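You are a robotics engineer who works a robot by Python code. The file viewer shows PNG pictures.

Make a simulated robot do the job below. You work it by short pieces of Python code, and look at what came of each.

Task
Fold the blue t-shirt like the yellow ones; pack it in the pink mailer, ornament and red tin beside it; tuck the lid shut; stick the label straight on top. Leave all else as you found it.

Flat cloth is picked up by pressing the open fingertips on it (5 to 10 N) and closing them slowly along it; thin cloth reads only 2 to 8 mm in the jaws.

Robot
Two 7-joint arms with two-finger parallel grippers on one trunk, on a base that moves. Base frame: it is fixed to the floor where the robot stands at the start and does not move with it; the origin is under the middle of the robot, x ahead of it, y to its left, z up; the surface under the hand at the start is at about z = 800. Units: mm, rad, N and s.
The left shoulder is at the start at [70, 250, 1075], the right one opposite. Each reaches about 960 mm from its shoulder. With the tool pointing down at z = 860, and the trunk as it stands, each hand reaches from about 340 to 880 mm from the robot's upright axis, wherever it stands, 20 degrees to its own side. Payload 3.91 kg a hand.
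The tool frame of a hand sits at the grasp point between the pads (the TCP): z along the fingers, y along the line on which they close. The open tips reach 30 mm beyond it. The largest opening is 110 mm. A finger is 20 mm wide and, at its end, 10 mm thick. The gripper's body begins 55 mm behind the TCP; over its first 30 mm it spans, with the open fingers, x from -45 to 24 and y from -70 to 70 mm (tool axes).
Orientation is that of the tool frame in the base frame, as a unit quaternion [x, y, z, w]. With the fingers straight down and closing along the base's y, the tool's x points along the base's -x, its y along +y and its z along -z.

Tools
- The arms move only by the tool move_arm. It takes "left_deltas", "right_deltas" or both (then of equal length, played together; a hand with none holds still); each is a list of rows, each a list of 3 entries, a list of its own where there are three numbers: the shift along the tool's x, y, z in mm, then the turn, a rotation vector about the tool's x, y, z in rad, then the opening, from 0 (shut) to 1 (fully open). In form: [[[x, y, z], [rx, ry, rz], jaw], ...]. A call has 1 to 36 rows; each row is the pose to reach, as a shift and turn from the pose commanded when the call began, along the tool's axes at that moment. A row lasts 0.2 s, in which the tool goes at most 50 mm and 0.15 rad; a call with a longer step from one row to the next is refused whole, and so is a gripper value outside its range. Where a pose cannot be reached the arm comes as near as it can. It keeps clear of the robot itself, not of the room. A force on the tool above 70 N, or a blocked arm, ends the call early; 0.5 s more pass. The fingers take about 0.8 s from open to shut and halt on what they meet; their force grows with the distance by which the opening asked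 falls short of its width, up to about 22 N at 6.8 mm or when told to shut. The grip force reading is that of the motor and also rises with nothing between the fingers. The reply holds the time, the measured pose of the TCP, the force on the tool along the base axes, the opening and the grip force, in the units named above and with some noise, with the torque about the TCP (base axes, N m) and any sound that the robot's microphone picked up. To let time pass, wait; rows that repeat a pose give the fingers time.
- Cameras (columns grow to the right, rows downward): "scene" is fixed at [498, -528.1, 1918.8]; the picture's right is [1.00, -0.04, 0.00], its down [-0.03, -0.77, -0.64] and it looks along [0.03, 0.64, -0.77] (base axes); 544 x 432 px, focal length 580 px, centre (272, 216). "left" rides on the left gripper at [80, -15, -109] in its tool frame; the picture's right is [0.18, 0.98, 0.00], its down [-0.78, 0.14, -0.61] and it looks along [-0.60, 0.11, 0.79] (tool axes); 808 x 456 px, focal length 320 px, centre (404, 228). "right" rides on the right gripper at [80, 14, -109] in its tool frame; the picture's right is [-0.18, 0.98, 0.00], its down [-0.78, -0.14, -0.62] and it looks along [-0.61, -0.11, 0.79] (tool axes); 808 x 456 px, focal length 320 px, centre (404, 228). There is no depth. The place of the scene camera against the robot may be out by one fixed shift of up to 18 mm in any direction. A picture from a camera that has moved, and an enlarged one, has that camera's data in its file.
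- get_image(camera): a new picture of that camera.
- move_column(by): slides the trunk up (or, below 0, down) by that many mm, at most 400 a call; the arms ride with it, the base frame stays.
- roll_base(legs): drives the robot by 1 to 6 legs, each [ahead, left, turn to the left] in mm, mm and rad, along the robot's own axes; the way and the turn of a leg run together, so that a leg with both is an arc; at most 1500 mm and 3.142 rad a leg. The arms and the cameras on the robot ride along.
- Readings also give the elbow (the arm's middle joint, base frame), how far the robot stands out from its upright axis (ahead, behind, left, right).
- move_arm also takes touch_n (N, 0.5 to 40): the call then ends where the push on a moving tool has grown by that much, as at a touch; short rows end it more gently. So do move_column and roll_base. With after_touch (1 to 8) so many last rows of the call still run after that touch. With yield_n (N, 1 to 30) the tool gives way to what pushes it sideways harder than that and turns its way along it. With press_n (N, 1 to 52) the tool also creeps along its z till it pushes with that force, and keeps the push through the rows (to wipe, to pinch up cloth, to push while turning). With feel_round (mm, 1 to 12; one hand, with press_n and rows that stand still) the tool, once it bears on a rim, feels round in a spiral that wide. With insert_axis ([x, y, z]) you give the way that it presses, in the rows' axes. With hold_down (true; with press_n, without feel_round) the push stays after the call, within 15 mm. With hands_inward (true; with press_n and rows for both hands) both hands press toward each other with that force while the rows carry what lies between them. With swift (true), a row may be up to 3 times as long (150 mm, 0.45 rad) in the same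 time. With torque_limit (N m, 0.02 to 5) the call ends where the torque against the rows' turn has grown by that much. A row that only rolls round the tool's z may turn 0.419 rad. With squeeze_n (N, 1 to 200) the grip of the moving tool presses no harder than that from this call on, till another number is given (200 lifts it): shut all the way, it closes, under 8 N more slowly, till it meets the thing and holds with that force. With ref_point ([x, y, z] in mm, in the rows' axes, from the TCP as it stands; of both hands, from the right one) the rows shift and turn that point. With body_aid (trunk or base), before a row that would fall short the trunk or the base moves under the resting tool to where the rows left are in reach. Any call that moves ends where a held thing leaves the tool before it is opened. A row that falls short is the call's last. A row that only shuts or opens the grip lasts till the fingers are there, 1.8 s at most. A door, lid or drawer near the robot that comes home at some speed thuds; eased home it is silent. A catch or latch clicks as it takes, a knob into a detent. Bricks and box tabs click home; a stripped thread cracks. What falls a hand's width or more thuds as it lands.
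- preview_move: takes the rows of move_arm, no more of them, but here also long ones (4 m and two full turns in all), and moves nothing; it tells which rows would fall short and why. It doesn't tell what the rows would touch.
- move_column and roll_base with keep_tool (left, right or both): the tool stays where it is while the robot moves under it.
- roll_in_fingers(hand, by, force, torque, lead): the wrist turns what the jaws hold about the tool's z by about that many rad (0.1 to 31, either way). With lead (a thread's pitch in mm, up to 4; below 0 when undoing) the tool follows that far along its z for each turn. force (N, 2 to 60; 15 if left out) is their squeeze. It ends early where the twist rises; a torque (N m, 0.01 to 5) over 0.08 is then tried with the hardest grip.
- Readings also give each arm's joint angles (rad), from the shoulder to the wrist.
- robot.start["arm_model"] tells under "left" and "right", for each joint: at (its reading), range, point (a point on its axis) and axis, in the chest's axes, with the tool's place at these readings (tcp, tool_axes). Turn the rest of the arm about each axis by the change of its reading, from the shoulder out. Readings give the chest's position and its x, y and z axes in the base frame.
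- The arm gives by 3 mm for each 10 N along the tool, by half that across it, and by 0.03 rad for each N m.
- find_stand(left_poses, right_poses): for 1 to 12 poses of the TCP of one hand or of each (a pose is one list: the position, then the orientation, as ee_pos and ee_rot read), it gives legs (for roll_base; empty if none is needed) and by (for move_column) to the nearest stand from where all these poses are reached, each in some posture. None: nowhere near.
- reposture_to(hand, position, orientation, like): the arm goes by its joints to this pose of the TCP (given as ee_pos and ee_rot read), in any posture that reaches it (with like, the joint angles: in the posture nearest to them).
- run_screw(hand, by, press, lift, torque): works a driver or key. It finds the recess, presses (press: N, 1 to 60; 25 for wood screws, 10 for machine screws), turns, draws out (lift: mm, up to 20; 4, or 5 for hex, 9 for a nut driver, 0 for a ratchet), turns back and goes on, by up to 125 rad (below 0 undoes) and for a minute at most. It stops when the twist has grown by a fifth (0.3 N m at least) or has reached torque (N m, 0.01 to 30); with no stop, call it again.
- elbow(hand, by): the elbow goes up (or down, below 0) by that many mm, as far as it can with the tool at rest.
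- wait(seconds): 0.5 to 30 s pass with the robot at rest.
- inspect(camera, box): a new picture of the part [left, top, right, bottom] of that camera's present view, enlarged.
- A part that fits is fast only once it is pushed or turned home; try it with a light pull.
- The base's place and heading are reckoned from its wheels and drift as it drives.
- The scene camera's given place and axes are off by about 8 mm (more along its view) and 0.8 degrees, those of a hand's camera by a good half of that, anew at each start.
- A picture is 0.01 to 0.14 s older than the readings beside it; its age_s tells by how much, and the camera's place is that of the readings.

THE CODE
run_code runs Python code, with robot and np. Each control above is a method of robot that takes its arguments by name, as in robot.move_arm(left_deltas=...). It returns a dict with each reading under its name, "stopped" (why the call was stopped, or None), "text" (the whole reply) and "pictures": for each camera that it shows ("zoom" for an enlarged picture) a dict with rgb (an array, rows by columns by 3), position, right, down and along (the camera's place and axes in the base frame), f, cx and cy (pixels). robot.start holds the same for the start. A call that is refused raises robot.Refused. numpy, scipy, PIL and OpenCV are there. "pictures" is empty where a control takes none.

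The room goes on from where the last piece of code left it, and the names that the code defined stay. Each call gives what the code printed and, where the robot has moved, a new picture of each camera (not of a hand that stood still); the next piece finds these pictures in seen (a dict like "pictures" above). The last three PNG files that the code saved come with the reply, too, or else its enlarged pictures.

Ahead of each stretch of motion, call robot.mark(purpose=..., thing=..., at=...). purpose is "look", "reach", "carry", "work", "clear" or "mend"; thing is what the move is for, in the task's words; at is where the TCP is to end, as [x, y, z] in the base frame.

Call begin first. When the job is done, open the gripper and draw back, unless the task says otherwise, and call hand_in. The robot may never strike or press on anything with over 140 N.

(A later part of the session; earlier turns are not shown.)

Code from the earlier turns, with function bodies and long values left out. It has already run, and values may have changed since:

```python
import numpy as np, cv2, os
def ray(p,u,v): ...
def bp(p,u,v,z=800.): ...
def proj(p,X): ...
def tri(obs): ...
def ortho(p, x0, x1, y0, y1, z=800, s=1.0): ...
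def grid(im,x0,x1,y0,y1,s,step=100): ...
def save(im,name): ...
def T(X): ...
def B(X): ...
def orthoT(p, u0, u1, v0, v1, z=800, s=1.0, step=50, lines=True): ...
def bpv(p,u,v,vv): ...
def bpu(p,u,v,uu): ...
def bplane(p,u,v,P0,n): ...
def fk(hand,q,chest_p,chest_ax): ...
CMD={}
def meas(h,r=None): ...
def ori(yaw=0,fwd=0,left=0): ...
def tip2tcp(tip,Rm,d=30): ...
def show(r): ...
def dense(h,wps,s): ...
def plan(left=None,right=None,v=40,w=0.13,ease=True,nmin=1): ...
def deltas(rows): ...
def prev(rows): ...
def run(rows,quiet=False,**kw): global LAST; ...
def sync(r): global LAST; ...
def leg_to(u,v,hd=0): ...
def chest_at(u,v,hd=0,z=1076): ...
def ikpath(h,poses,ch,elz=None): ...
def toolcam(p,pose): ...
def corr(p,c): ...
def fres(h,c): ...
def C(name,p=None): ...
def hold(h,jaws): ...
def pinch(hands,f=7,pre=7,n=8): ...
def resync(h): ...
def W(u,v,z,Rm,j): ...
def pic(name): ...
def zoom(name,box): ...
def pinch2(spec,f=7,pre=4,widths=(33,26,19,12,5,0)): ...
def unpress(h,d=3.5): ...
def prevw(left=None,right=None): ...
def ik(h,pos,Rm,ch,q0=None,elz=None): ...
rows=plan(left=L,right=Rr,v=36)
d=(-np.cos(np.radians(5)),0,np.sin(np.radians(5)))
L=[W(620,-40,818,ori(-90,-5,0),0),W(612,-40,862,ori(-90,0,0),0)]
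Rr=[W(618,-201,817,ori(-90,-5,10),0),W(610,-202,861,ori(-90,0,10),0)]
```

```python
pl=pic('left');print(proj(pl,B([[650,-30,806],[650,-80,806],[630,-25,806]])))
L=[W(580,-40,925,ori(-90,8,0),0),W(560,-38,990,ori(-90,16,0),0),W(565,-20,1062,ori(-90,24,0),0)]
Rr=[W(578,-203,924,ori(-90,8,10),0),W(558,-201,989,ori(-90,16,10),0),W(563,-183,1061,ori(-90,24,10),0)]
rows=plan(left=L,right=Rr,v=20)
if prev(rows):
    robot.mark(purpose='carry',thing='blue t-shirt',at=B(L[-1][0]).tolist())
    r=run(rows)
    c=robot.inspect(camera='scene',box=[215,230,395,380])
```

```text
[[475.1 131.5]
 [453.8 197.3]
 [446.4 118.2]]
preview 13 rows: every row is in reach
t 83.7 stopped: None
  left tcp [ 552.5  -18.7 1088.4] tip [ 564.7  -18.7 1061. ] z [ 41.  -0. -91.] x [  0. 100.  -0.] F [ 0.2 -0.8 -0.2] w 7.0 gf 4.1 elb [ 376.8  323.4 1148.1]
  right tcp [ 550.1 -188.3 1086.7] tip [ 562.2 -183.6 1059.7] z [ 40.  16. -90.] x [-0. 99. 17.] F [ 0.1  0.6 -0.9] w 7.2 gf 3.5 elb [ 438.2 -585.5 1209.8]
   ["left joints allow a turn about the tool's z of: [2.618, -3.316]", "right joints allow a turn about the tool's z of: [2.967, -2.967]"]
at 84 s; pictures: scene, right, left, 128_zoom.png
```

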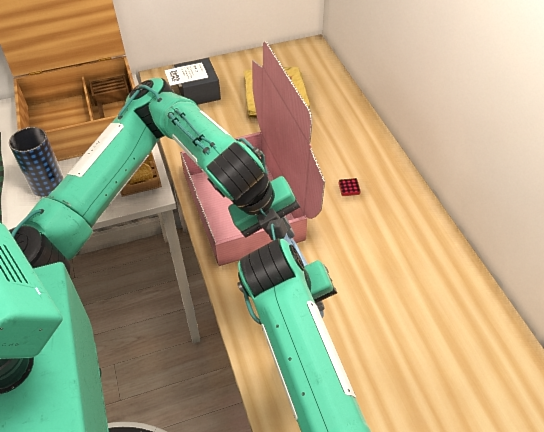

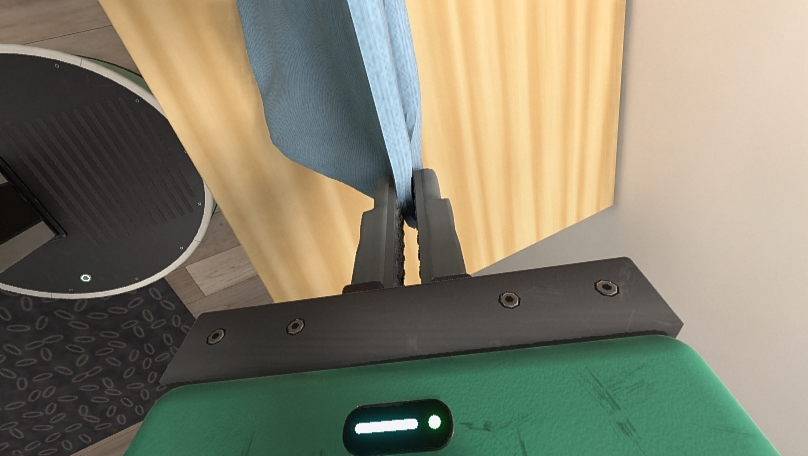

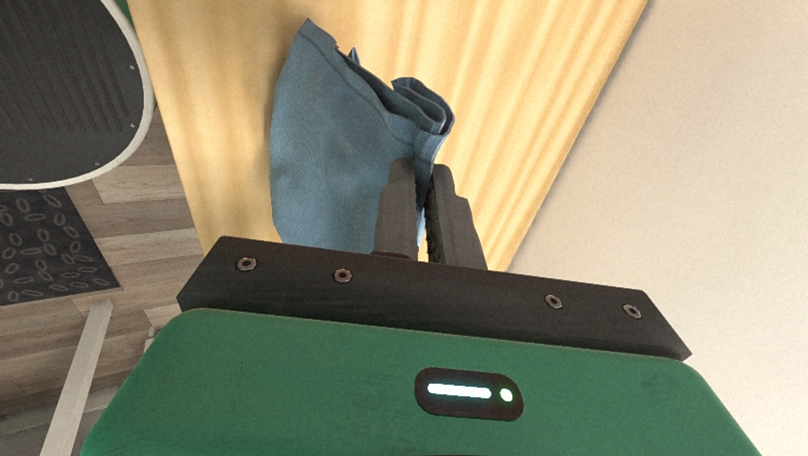

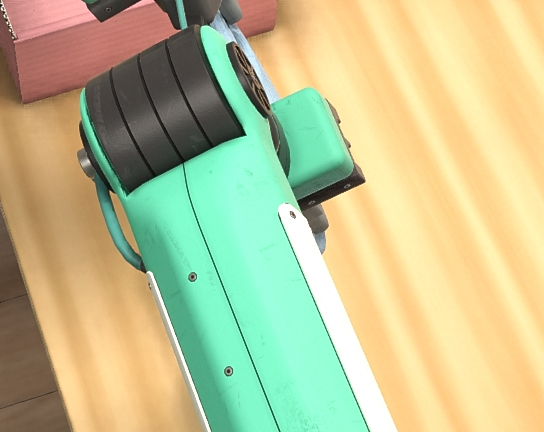

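```python
pl=C('left');print([T(bp(pl,u,v,915)) for u,v in [(308,20),(272,150),(275,230)]],T(bp(C('right'),272,142,915)))
robot.mark(purpose='carry',thing='blue t-shirt',at=B([600,345,1085]).tolist())
r=robot.roll_base(legs=[[0,200,0]]);sync(r)
pl0=T(CMD['left'][0]);pr0=T(CMD['right'][0]);dv=pr0[1]-pl0[1]
L=[W(590,300,1062,ori(-90,28,0),0),W(612,348,1055,ori(-90,31,0),0)]
Rr=[W(588,136,1061,ori(-90,28,10),0),W(610,184,1054,ori(-90,31,10),0)]
rows=plan(left=L,right=Rr,v=24)
if prev(rows):
    r=run(rows)
    a=orthoT(pic('left'),400,720,100,520,805,2,step=20);b=orthoT(pic('right'),400,720,100,520,805,2,step=20)
    save(np.hstack([a,b]),'o2.png')
```

```text
[array([540.7,  23.1, 915. ]), array([510.1, -74.3, 915. ]), array([ 506.4, -161.5,  915. ])] [ 507.3 -161.1  915. ]
t 85.7 stopped: None
  left tcp [ 553.3  180.4 1087.8] tip [ 565.4  180.3 1060.4] z [ 41.  -0. -91.] x [  0. 100.  -0.] F [ 0.1 -1.1 -0.3] w 7.0 gf 4.6 elb [ 377.7  521.3 1147.9]
  right tcp [ 549.8   11.  1086.5] tip [ 562.    15.6 1059.5] z [ 40.  16. -90.] x [ 0. 99. 17.] F [-0.2  0.9 -0.8] w 7.2 gf 3.5 elb [ 437.3 -386.9 1209.9]
  base [17.   5.4  0. ] -0.4279986182846198 chest z 1075.4
preview 10 rows: every row is in reach
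t 88.3 stopped: None
  left tcp [ 596.7  347.8 1080.3] tip [ 612.1  347.9 1054.6] z [ 51.   0. -86.] x [  0. 100.   0.] F [ 0.5 -0.8 -0.4] w 7.0 gf 3.7 elb [ 265.2  612.6 1106.8]
  right tcp [ 594.9  178.6 1079.3] tip [ 610.4  183.1 1054. ] z [ 52.  15. -84.] x [-0. 99. 17.] F [-0.2  0.4 -0.6] w 7.2 gf 3.2 elb [ 460.7 -221.6 1219.2]
   ["left joints allow a turn about the tool's z of: [2.269, -3.665]", "right joints allow a turn about the tool's z of: [3.316, -2.967]"]
at 88 s; pictures: scene, right, left, o2.png
```

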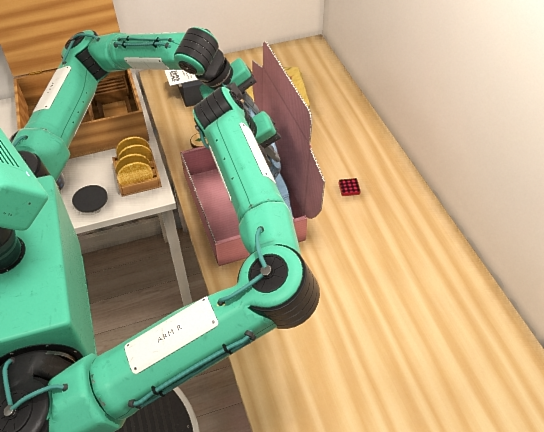

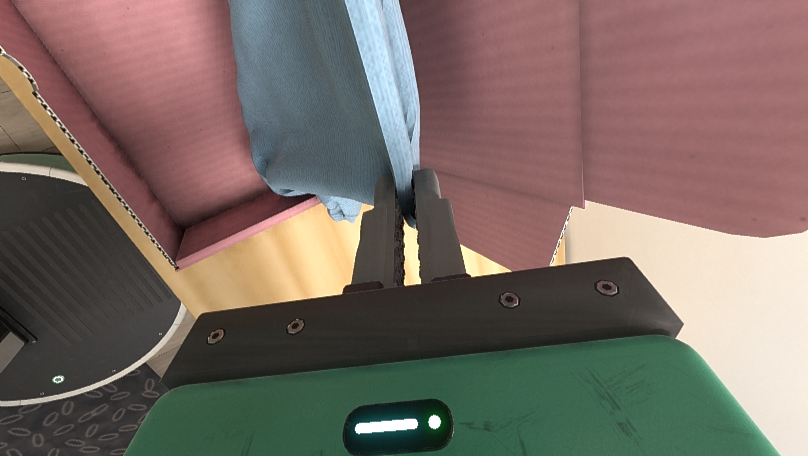

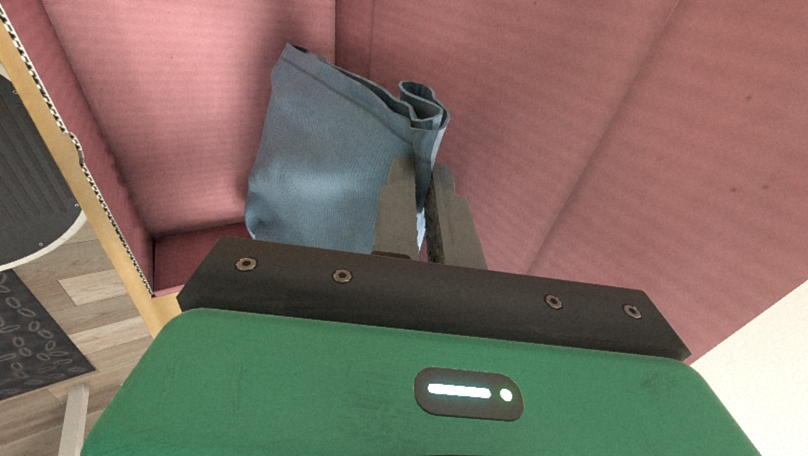

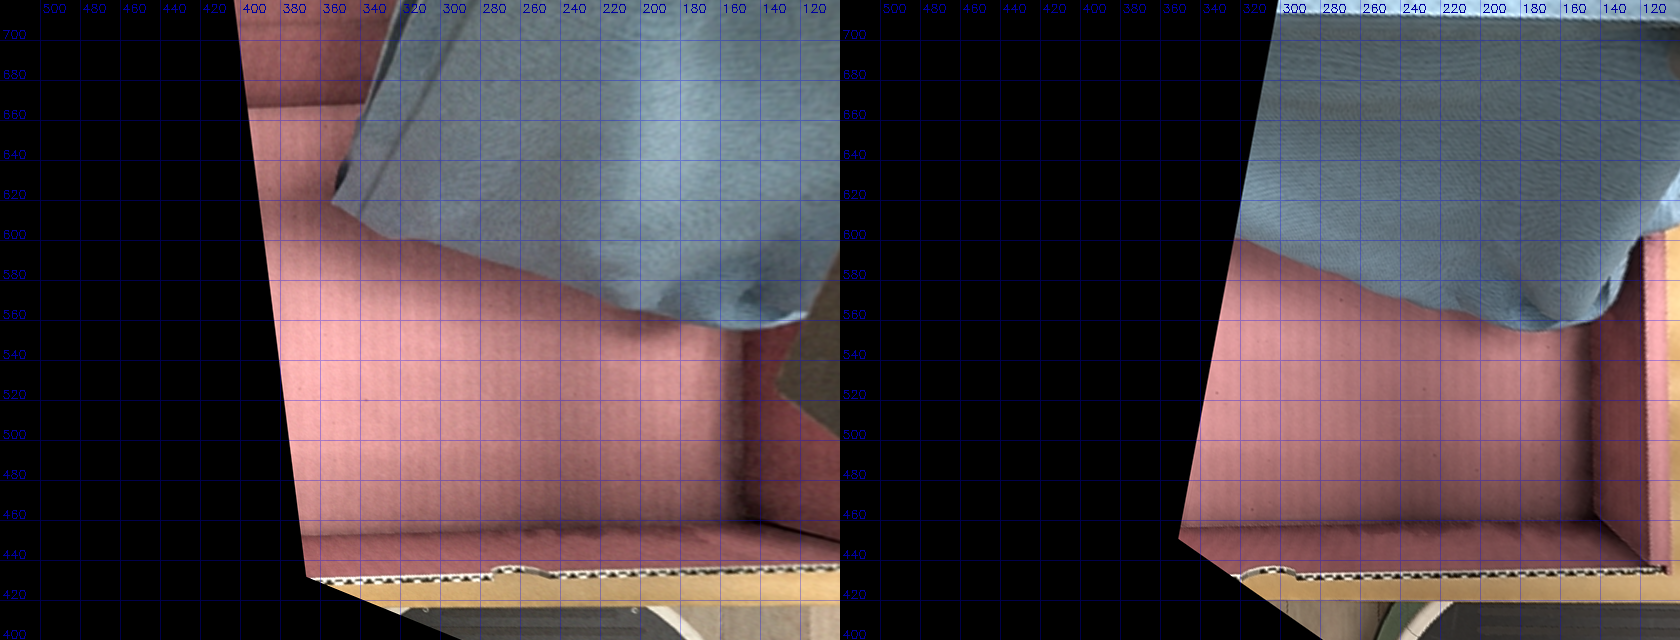

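```python
za=zoom('right',[220,90,440,240]);zb=zoom('left',[200,20,480,260]);zc=zoom('scene',[235,110,335,250])
```

```text
at 89 s; pictures: 136_zoom.png, 137_zoom.png, 138_zoom.png
```

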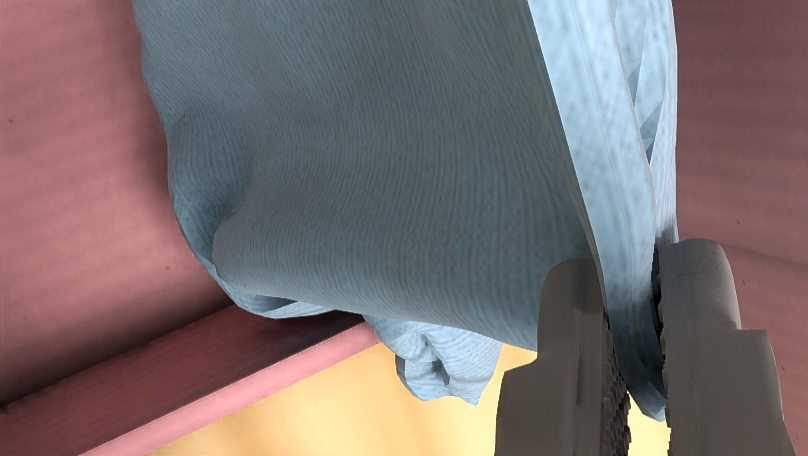

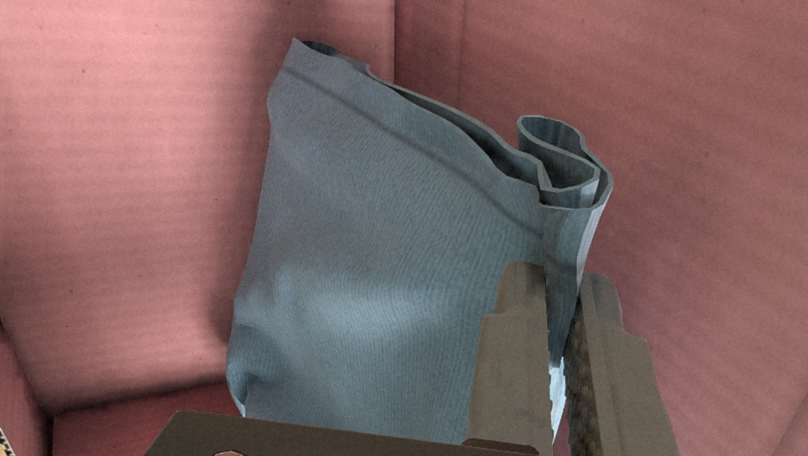

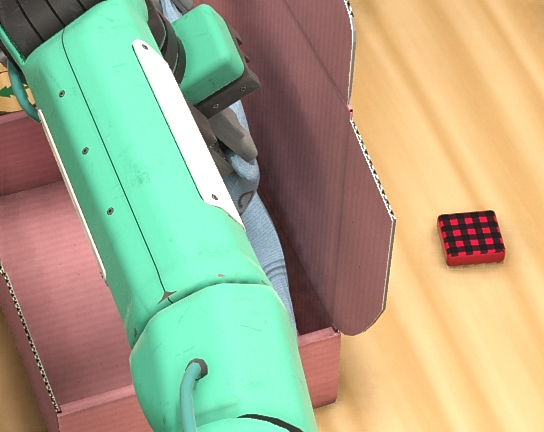

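```python
L=[W(590,335,1130,ori(-90,28,0),0),W(570,250,1185,ori(-90,26,0),0),W(570,60,1185,ori(-90,22,0),0),W(600,-60,1175,ori(-90,20,0),0)]
Rr=[W(588,171,1129,ori(-90,28,10),0),W(568,86,1184,ori(-90,26,10),0),W(568,-104,1184,ori(-90,22,10),0),W(598,-224,1174,ori(-90,20,10),0)]
rows=plan(left=L,right=Rr,v=26)
if prev(rows):
    robot.mark(purpose='mend',thing='blue t-shirt',at=B(L[-1][0]).tolist())
    r=run(rows)
    za=zoom('right',[200,0,520,260]);zb=zoom('left',[200,0,520,260]);zc=zoom('scene',[230,200,410,400])
```

```text
preview 22 rows: every row is in reach
t 95.0 stopped: None
  left tcp [ 588.8  -60.7 1202.7] tip [ 599.3  -60.5 1174.6] z [ 35.   0. -94.] x [ -0. 100.   0.] F [-0.1 -0.3 -0.3] w 7.0 gf 4.1 elb [ 428.2  289.2 1286. ]
  right tcp [ 587.  -230.3 1200.5] tip [ 597.3 -225.5 1172.8] z [ 35.  16. -92.] x [ 0. 98. 17.] F [-0.2  0.3 -0.8] w 7.2 gf 3.6 elb [ 341.1 -533.7 1189. ]
   ["left joints allow a turn about the tool's z of: [2.618, -3.316]", "right joints allow a turn about the tool's z of: [3.491, -2.443]"]
at 95 s; pictures: scene, right, left, 141_zoom.png, 142_zoom.png, 143_zoom.png
```

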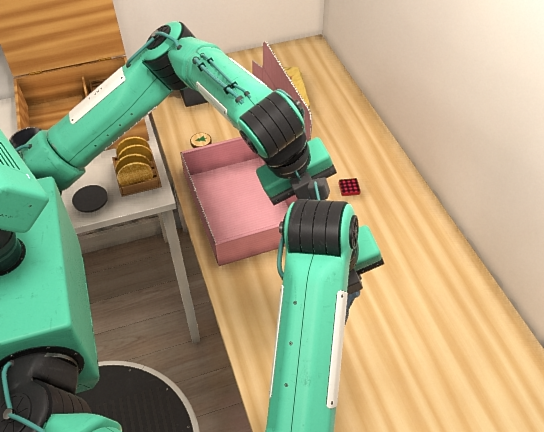

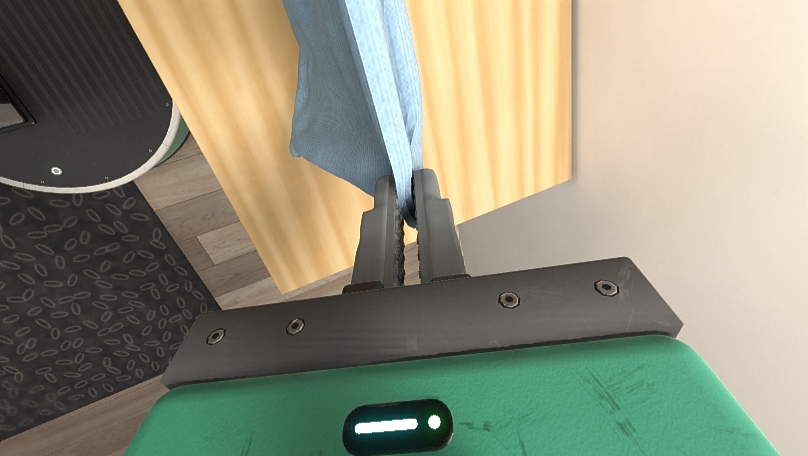

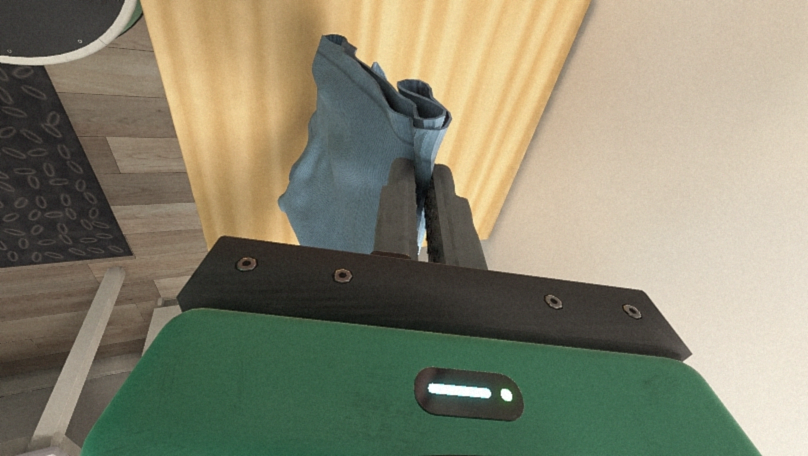

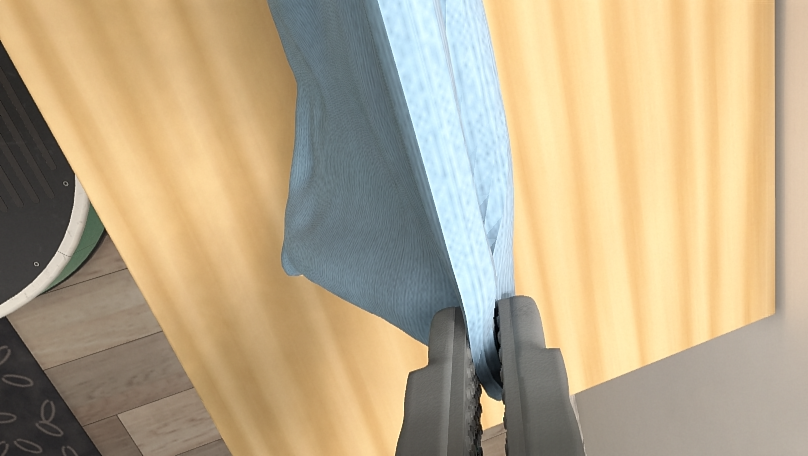

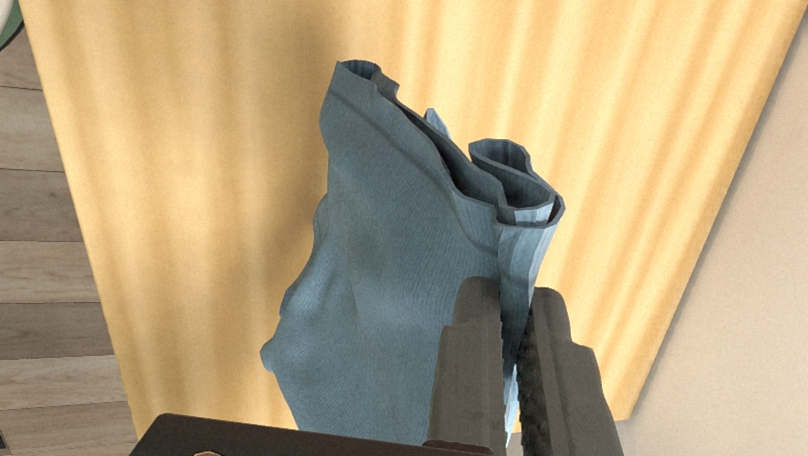

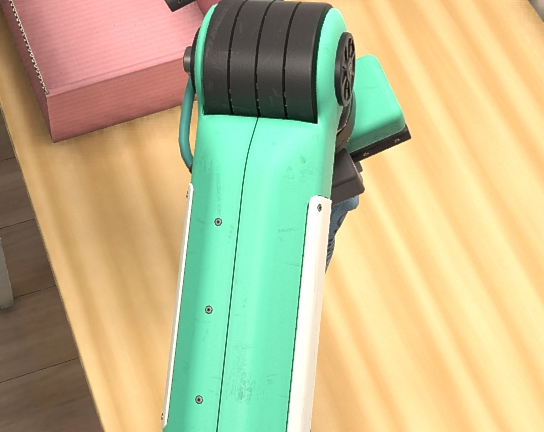

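```python
L=[W(805,-50,1160,ori(-90,32,0),0)];Rr=[W(803,-214,1159,ori(-90,32,10),0)]
rows=plan(left=L,right=Rr,v=24)
if prev(rows):
    robot.mark(purpose='mend',thing='blue t-shirt',at=B(L[-1][0]).tolist())
    r=run(rows)
    za=zoom('right',[200,0,520,260]);zb=zoom('left',[200,0,520,260]);zc=zoom('scene',[330,170,510,380])
```

```text
preview 11 rows: every row is in reach
t 98.4 stopped: None
  left tcp [ 788.1  -50.7 1185.2] tip [ 803.9  -50.7 1159.7] z [ 53.  -0. -85.] x [  0. 100.  -0.] F [ 0.3 -0.4 -0.2] w 7.0 gf 4.2 elb [ 449.   233.5 1249.1]
  right tcp [ 786.7 -220.7 1184.1] tip [ 802.6 -216.2 1159.1] z [ 53.  15. -83.] x [-0. 98. 17.] F [-0.4  0.4 -0.4] w 7.2 gf 2.2 elb [ 409.2 -458.9 1181.9]
   ["left joints allow a turn about the tool's z of: [2.269, -3.665]", "right joints allow a turn about the tool's z of: [3.84, -2.094]"]
at 98 s; pictures: scene, right, left, 147_zoom.png, 148_zoom.png, 149_zoom.png
```

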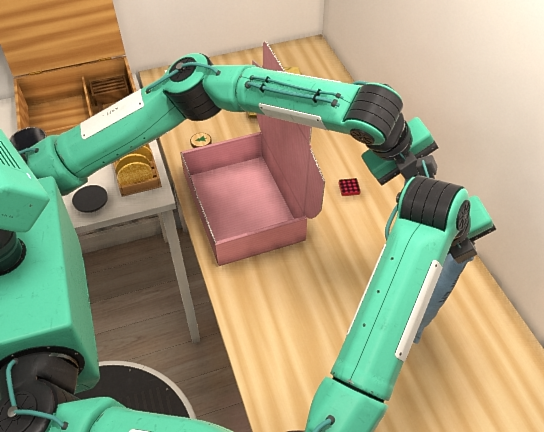

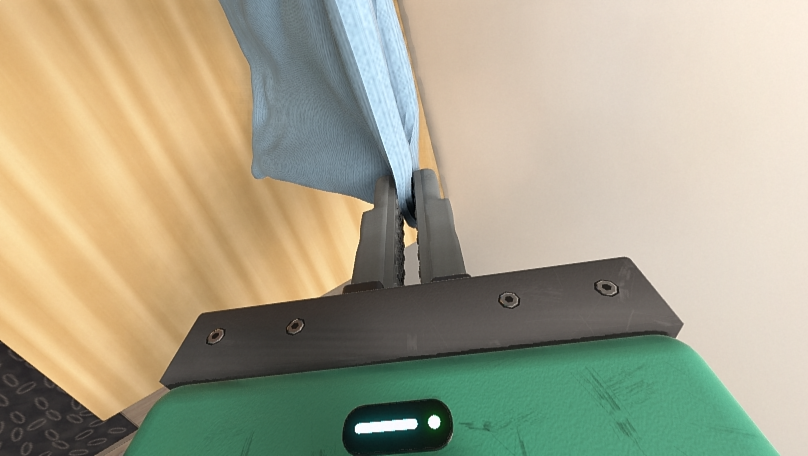

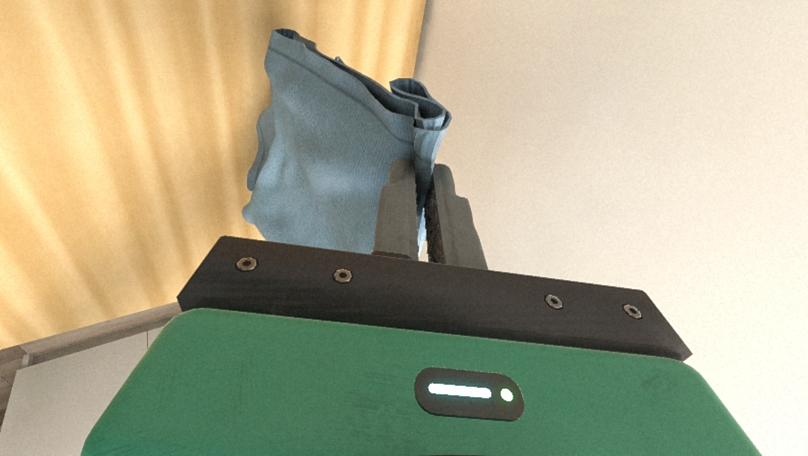

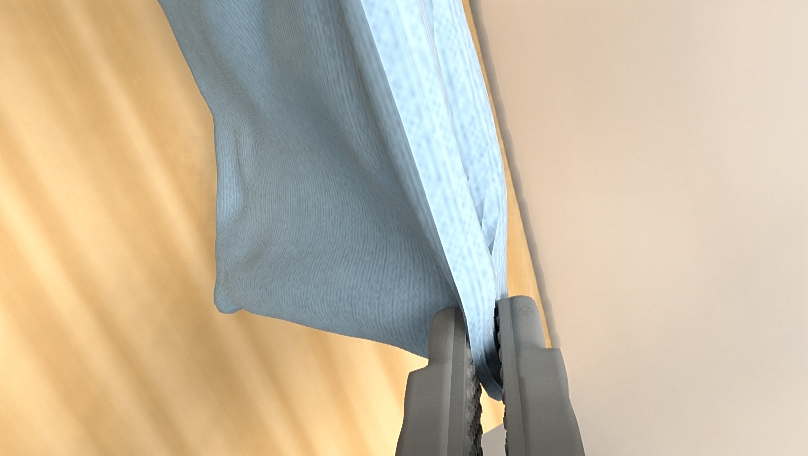

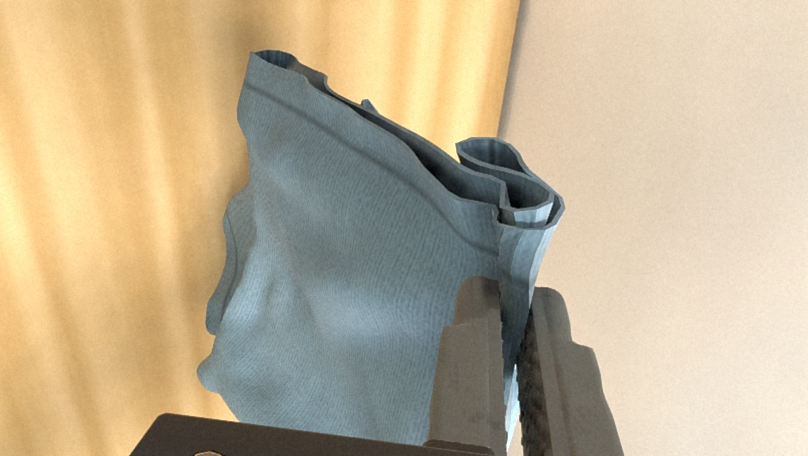

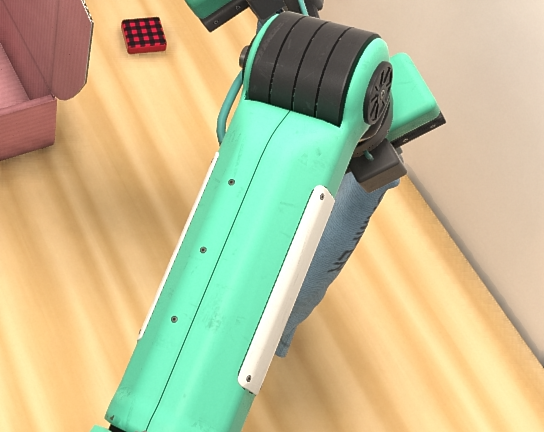

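```python
pts=[(730,1075,32),(640,975,31),(565,885,29),(525,842,27),(500,828,25)]
L=[W(u,-50,z,ori(-90,f,0),0) for u,z,f in pts]
Rr=[W(u-2,-214,z-1,ori(-90,f,10),0) for u,z,f in pts]
rows=plan(left=L,right=Rr,v=20)
if prev(rows):
    robot.mark(purpose='mend',thing='blue t-shirt',at=B(L[-1][0]).tolist())
    r=run(rows)
    save(orthoT(zoom('scene',[225,265,435,432]),420,880,-330,60,815,2,step=20),'o1.png')
```

```text
preview 25 rows: every row is in reach
t 104.5 stopped: None
  left tcp [487.4 -49.2 854.9] tip [500.1 -49.2 827.7] z [ 42.   0. -91.] x [  0. 100.   0.] F [ 0.5 -1.   0.1] w 7.0 gf 4.0 elb [ 483.9  297.5 1125. ]
  right tcp [ 485.3 -219.3  853.2] tip [ 498.  -214.4  826.5] z [ 42.  16. -89.] x [-0. 98. 18.] F [-0.   0.5 -0.2] w 7.2 gf 3.9 elb [ 271.8 -600.5 1044.9]
   ["left joints allow a turn about the tool's z of: [3.491, -2.967]", "right joints allow a turn about the tool's z of: [3.316, -2.967]"]
at 104 s; pictures: scene, right, left, o1.png
```

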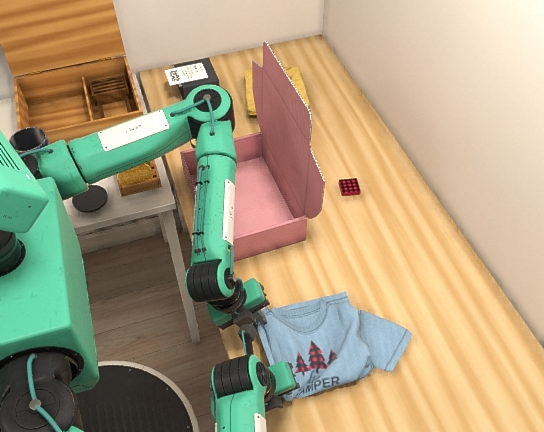

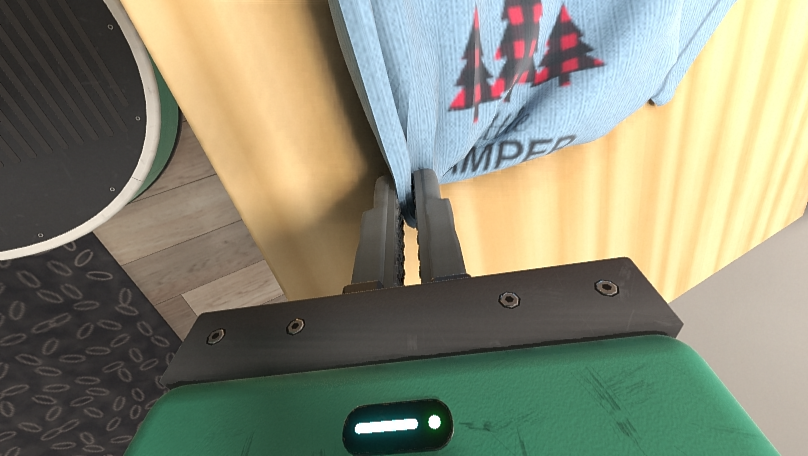

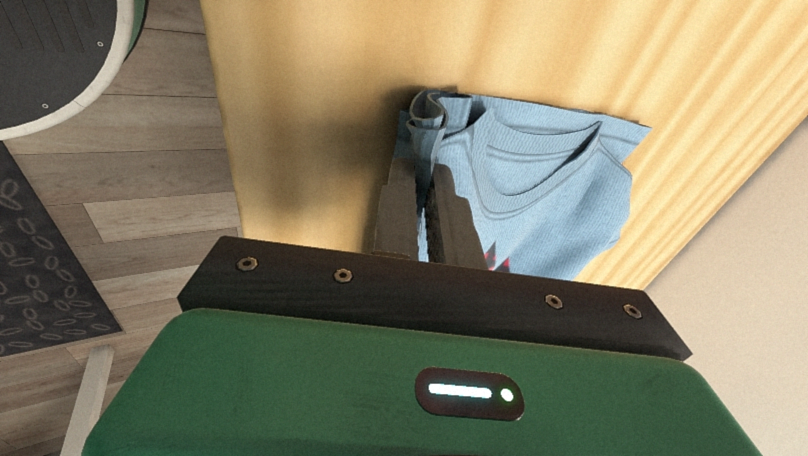

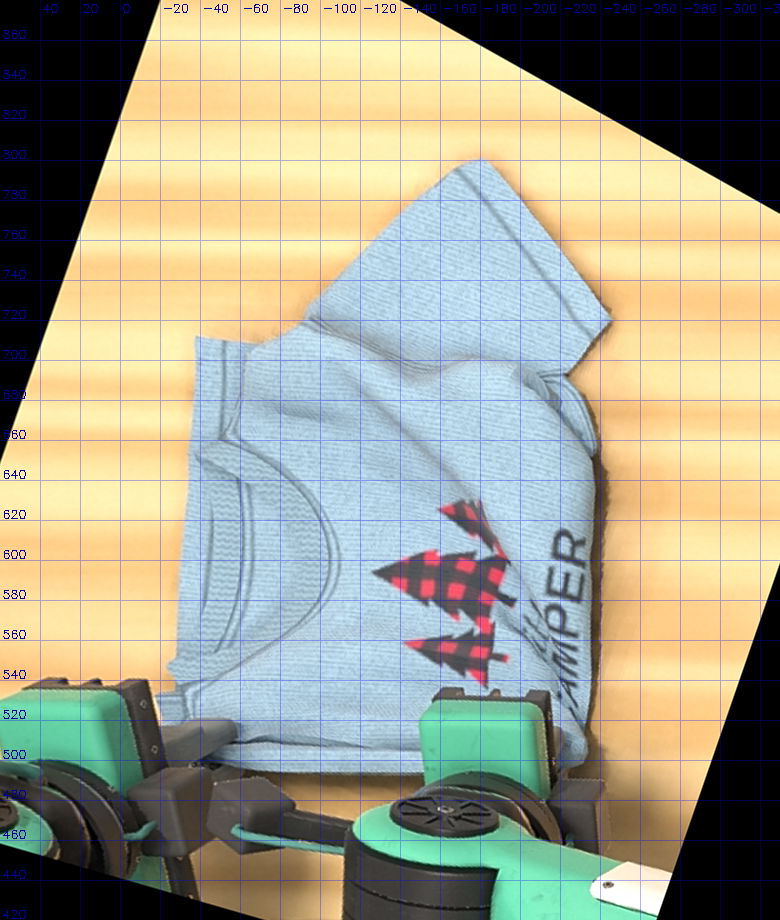

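```python
robot.mark(purpose='mend',thing='blue t-shirt',at=B([655,-50,857]).tolist())
r=robot.roll_base(legs=[leg_to(10,-195)],keep_tool='both');sync(r)
tl=T(CMD['left'][0]+30*CMD['left'][1][:,2]);tr=T(CMD['right'][0]+30*CMD['right'][1][:,2]);dd=tr-tl
pts=[(505,920,22),(480,1040,22),(450,1135,24),(445,1040,14),(500,975,4),(590,882,-8),(630,843,-13),(655,828,-15)]
L=[W(u,-52,z,ori(-90,f,0),0) for u,z,f in pts]
Rr=[W(u-2,-52+dd[1],z-1,ori(-90,f,10),0) for u,z,f in pts]
rows=plan(left=L,right=Rr,v=24)
prev(rows)
```

```text
t 109.1 stopped: None
  left tcp [488.3 -46.  854.9] tip [500.9 -46.  827.7] z [ 42.  -0. -91.] x [  0. 100.   0.] F [ 0.2 -1.5  0.2] w 7.0 gf 3.8 elb [ 386.4  309.8 1133.2]
  right tcp [ 487.  -216.5  853.5] tip [ 499.7 -211.6  826.7] z [ 42.  16. -89.] x [-0. 98. 18.] F [-0.1  0.9  0.1] w 7.2 gf 2.8 elb [ 442.9 -615.1 1016.9]
  base [  13.8 -194.     0. ] 0.48873385392469815 chest z 1075.1
preview 33 rows: every row is in reach
at 109 s; pictures: scene, left
```

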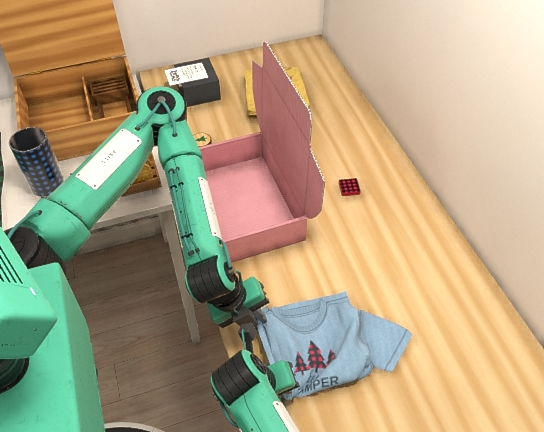

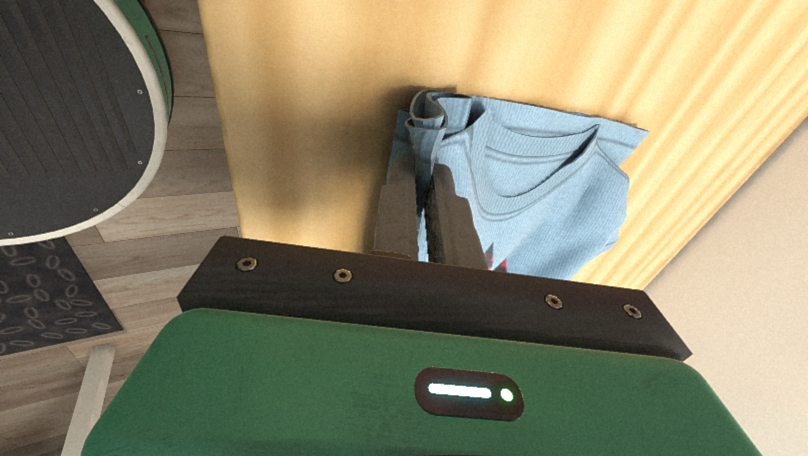

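```python
r=run(rows)
save(orthoT(zoom('scene',[205,265,415,432]),360,760,-330,60,815,2,step=20),'o1.png')
```

```text
t 116.3 stopped: None
  left tcp [663.4 -52.4 856.2] tip [655.6 -52.4 827.2] z [-26.   0. -97.] x [ -0. 100.   0.] F [ 0.2 -0.9 -0.3] w 7.0 gf 3.4 elb [ 447.9  218.6 1107.2]
  right tcp [ 661.3 -223.6  855.2] tip [ 653.6 -218.5  826.7] z [-26.  17. -95.] x [ 0. 98. 18.] F [-0.8  0.5 -0.3] w 7.0 gf 2.6 elb [ 468.4 -550.9 1023. ]
   ["left joints allow a turn about the tool's z of: [2.269, -4.014]", "right joints allow a turn about the tool's z of: [3.665, -2.269]"]
at 116 s; pictures: scene, right, left, o1.png
```

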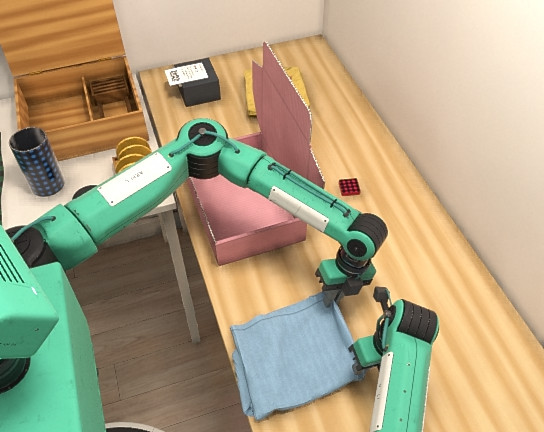

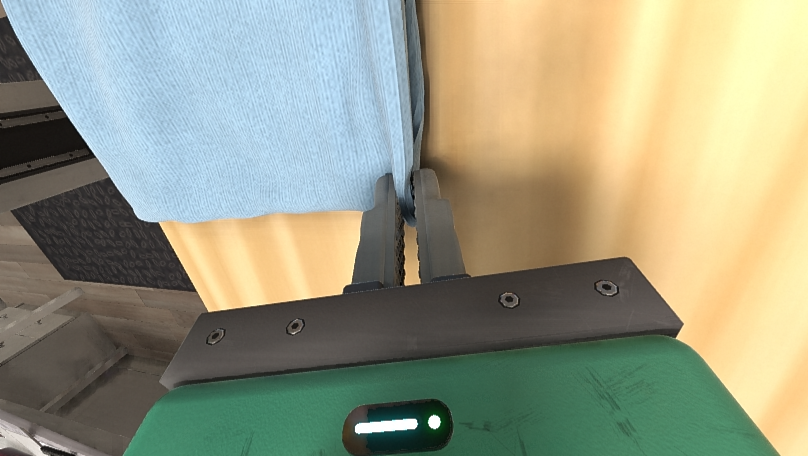

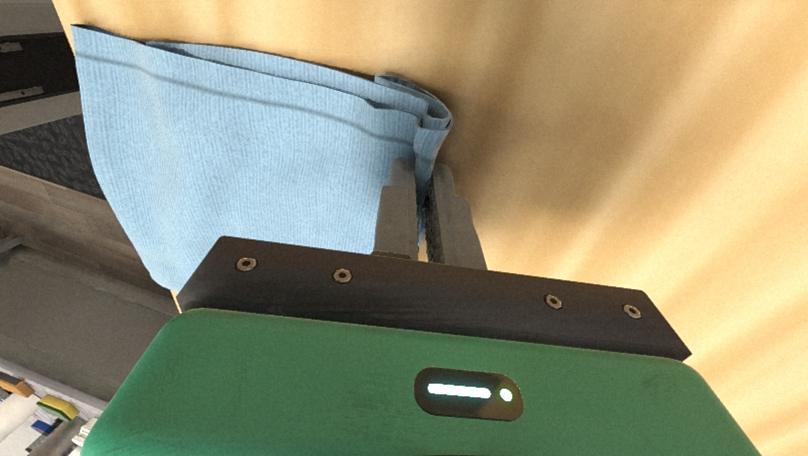

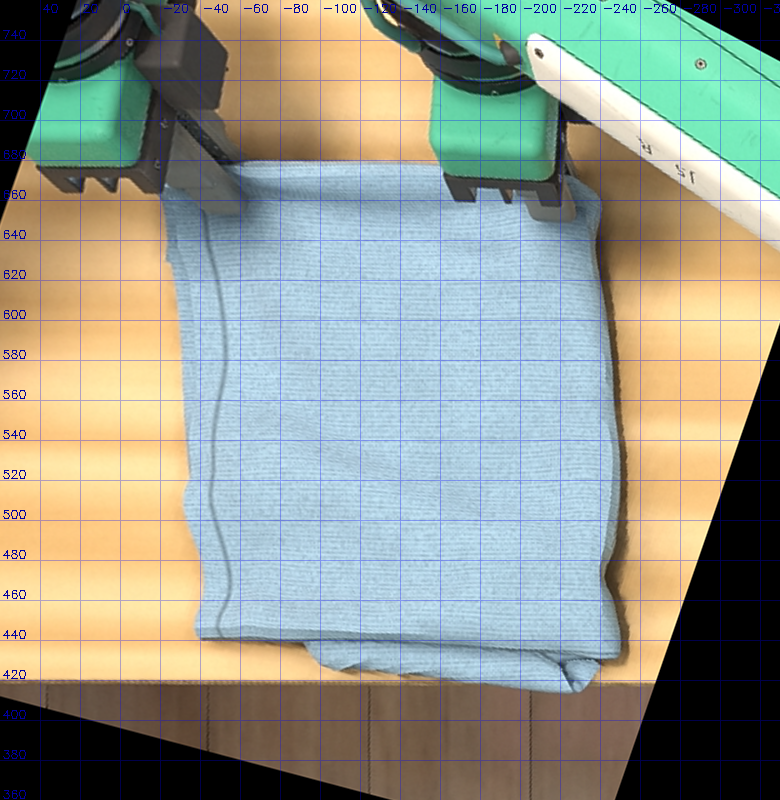

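```python
rows={'left':[W(660,-52,828,ori(-90,-14,0),0.12),W(670,-52,830,ori(-90,-12,0),0.26),W(678,-52,836,ori(-90,-10,0),0.3)],
      'right':[W(658,-218,827,ori(-90,-14,10),0.12),W(668,-218,829,ori(-90,-12,10),0.26),W(676,-218,835,ori(-90,-10,10),0.3)]}
r=run(rows,quiet=True)
L=[W(672,-52,872,ori(-90,-6,0),0.3),W(590,-45,895,ori(-65,0,0),0.32),W(490,-38,885,ori(-20,2,-3),0.33),W(460,-36,858,ori(0,3,-5),0.33)]
Rr=[W(678,-218,872,ori(-92,-6,8),0.3),W(682,-205,892,ori(-130,-2,4),0.32),W(678,-110,885,ori(-168,0,-2),0.33),W(672,-36,858,ori(-180,0,-5),0.33)]
rows=plan(left=L,right=Rr,v=36)
if prev(rows):
    robot.mark(purpose='mend',thing='blue t-shirt',at=B(L[-1][0]).tolist())
    r=run(rows)
    a=orthoT(pic('left'),400,740,-140,30,815,3,step=10);b=orthoT(pic('right'),400,740,-140,30,815,3,step=10)
    save(np.hstack([a,b]),'o2.png')
    za=zoom('right',[280,80,500,240]);zb=zoom('left',[320,70,540,230])
    save(np.hstack([zb['rgb'],za['rgb']]),'z1.png')
```

```text
preview 18 rows: every row is in reach
t 123.0 stopped: None
  left tcp [458.5 -35.7 887.8] tip [460.1 -38.4 858. ] z [  6.  -9. -99.] x [-100.   -0.   -5.] F [ 0.3  0.  -0.3] w 35.8 gf 0.0 elb [ 356.2  334.8 1161. ]
  right tcp [672.7 -36.5 888.4] tip [672.7 -39.1 858.5] z [   0.   -9. -100.] x [100.  -0.   0.] F [-0.3 -0.1 -0.2] w 36.5 gf 0.0 elb [ 473.7 -345.8 1079.1]
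   ["left joints allow a turn about the tool's z of: [4.363, -1.571]", "right joints allow a turn about the tool's z of: [1.92, -4.014]"]
at 123 s; pictures: scene, right, left, o2.png, z1.png
```

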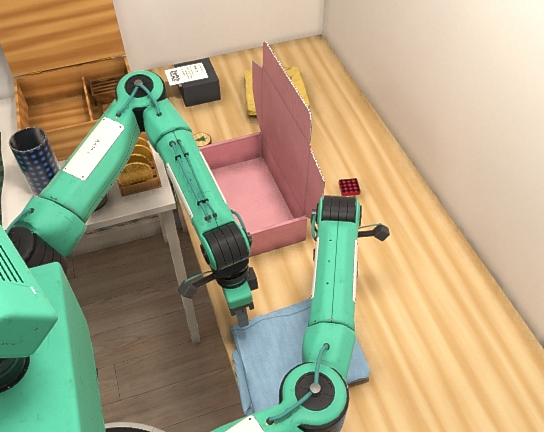

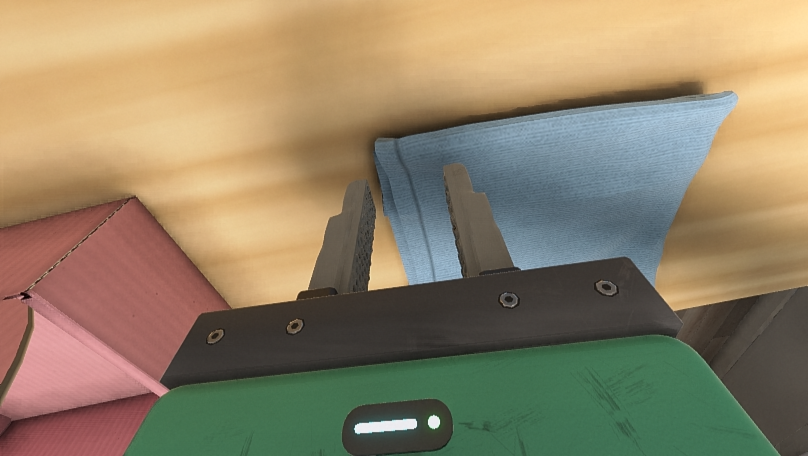

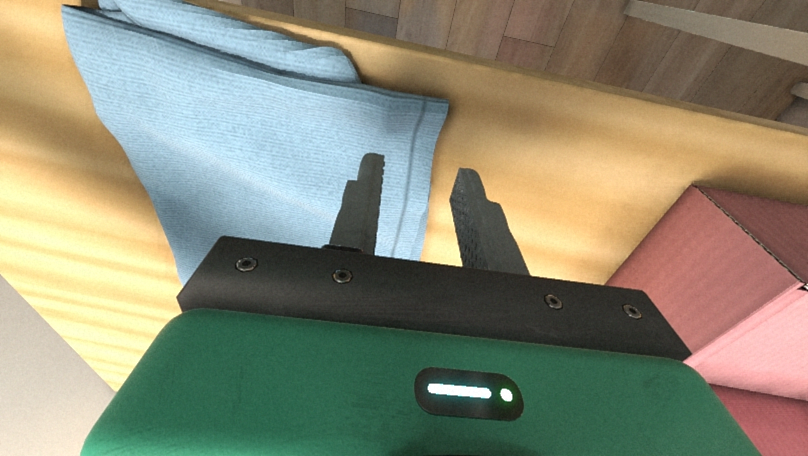

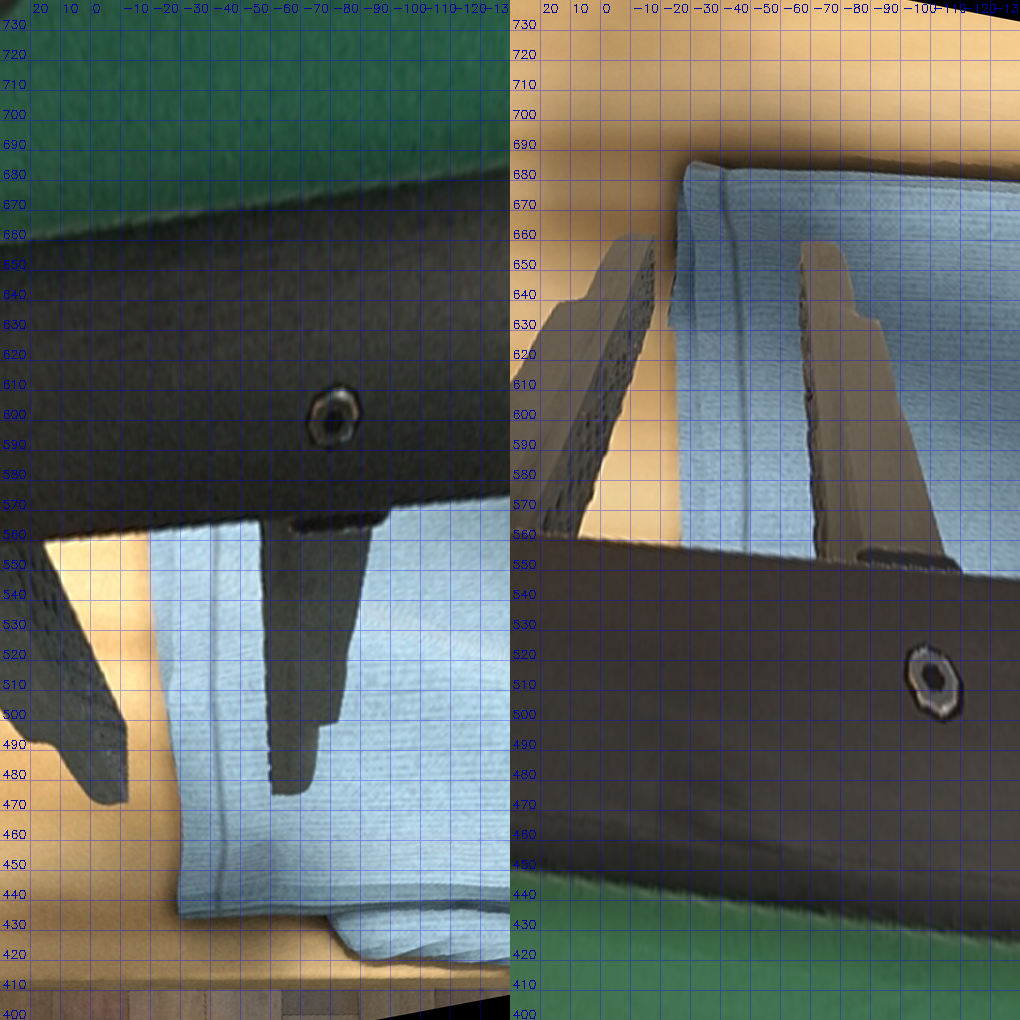

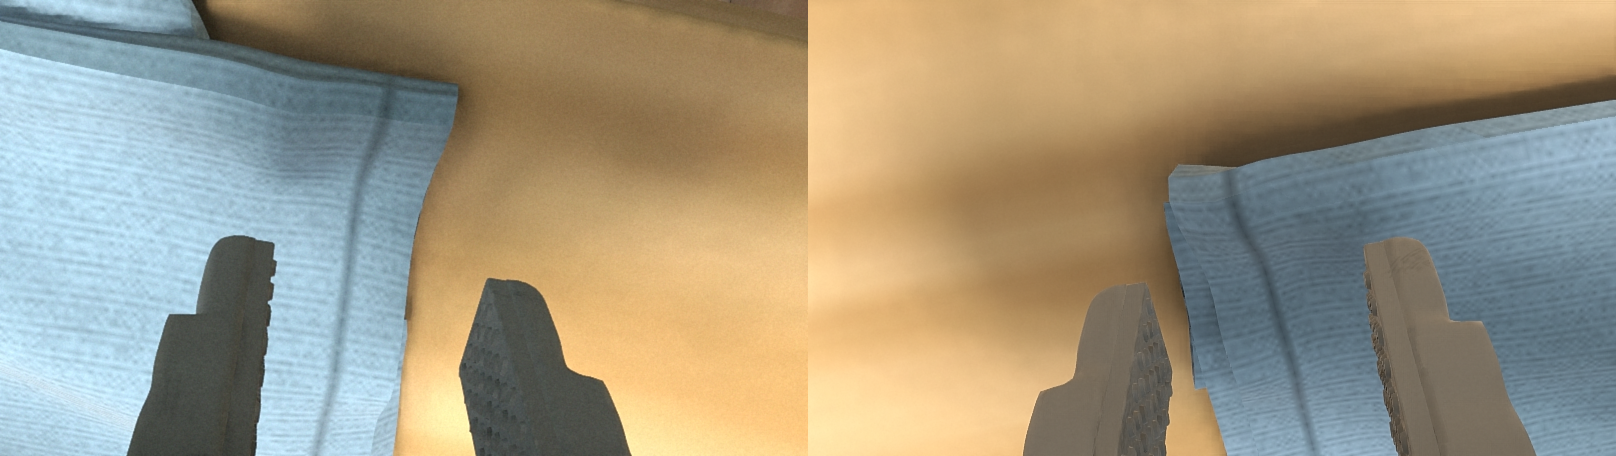

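```python
r=run(plan(left=[W(453,-37,811,ori(0,3,-5),0.33)],right=[W(670,-31,811,ori(-180,0,-5),0.33)],v=22),quiet=True)
d=(0,-np.cos(np.radians(5)),np.sin(np.radians(5)))
r=pinch2({'left':d,'right':d},f=7,pre=4,widths=(30,23,16,9,0))
za=zoom('right',[300,100,520,250]);zb=zoom('left',[315,90,535,240])
```

```text
resync left 8.5 0.002
  resync right 6.7 0.004
t 126.6 stopped: None
  left tcp [452.2 -52.9 834.1] tip [453.7 -55.5 804.3] z [  5.  -9. -99.] x [-100.   -1.   -5.] F [1.  1.2 5.5] w 3.8 gf 14.9 elb [ 382.4  314.4 1135.9]
  right tcp [670.7 -46.8 836.1] tip [670.7 -49.4 806.2] z [  -0.   -8. -100.] x [100.  -0.  -0.] F [-0.6  2.1  6.4] w 8.8 gf 4.1 elb [ 475.7 -356.5 1050.9]
   ["left joints allow a turn about the tool's z of: [4.363, -1.396]", "right joints allow a turn about the tool's z of: [1.92, -4.014]"]
at 127 s; pictures: scene, right, left, 171_zoom.png, 172_zoom.png
```

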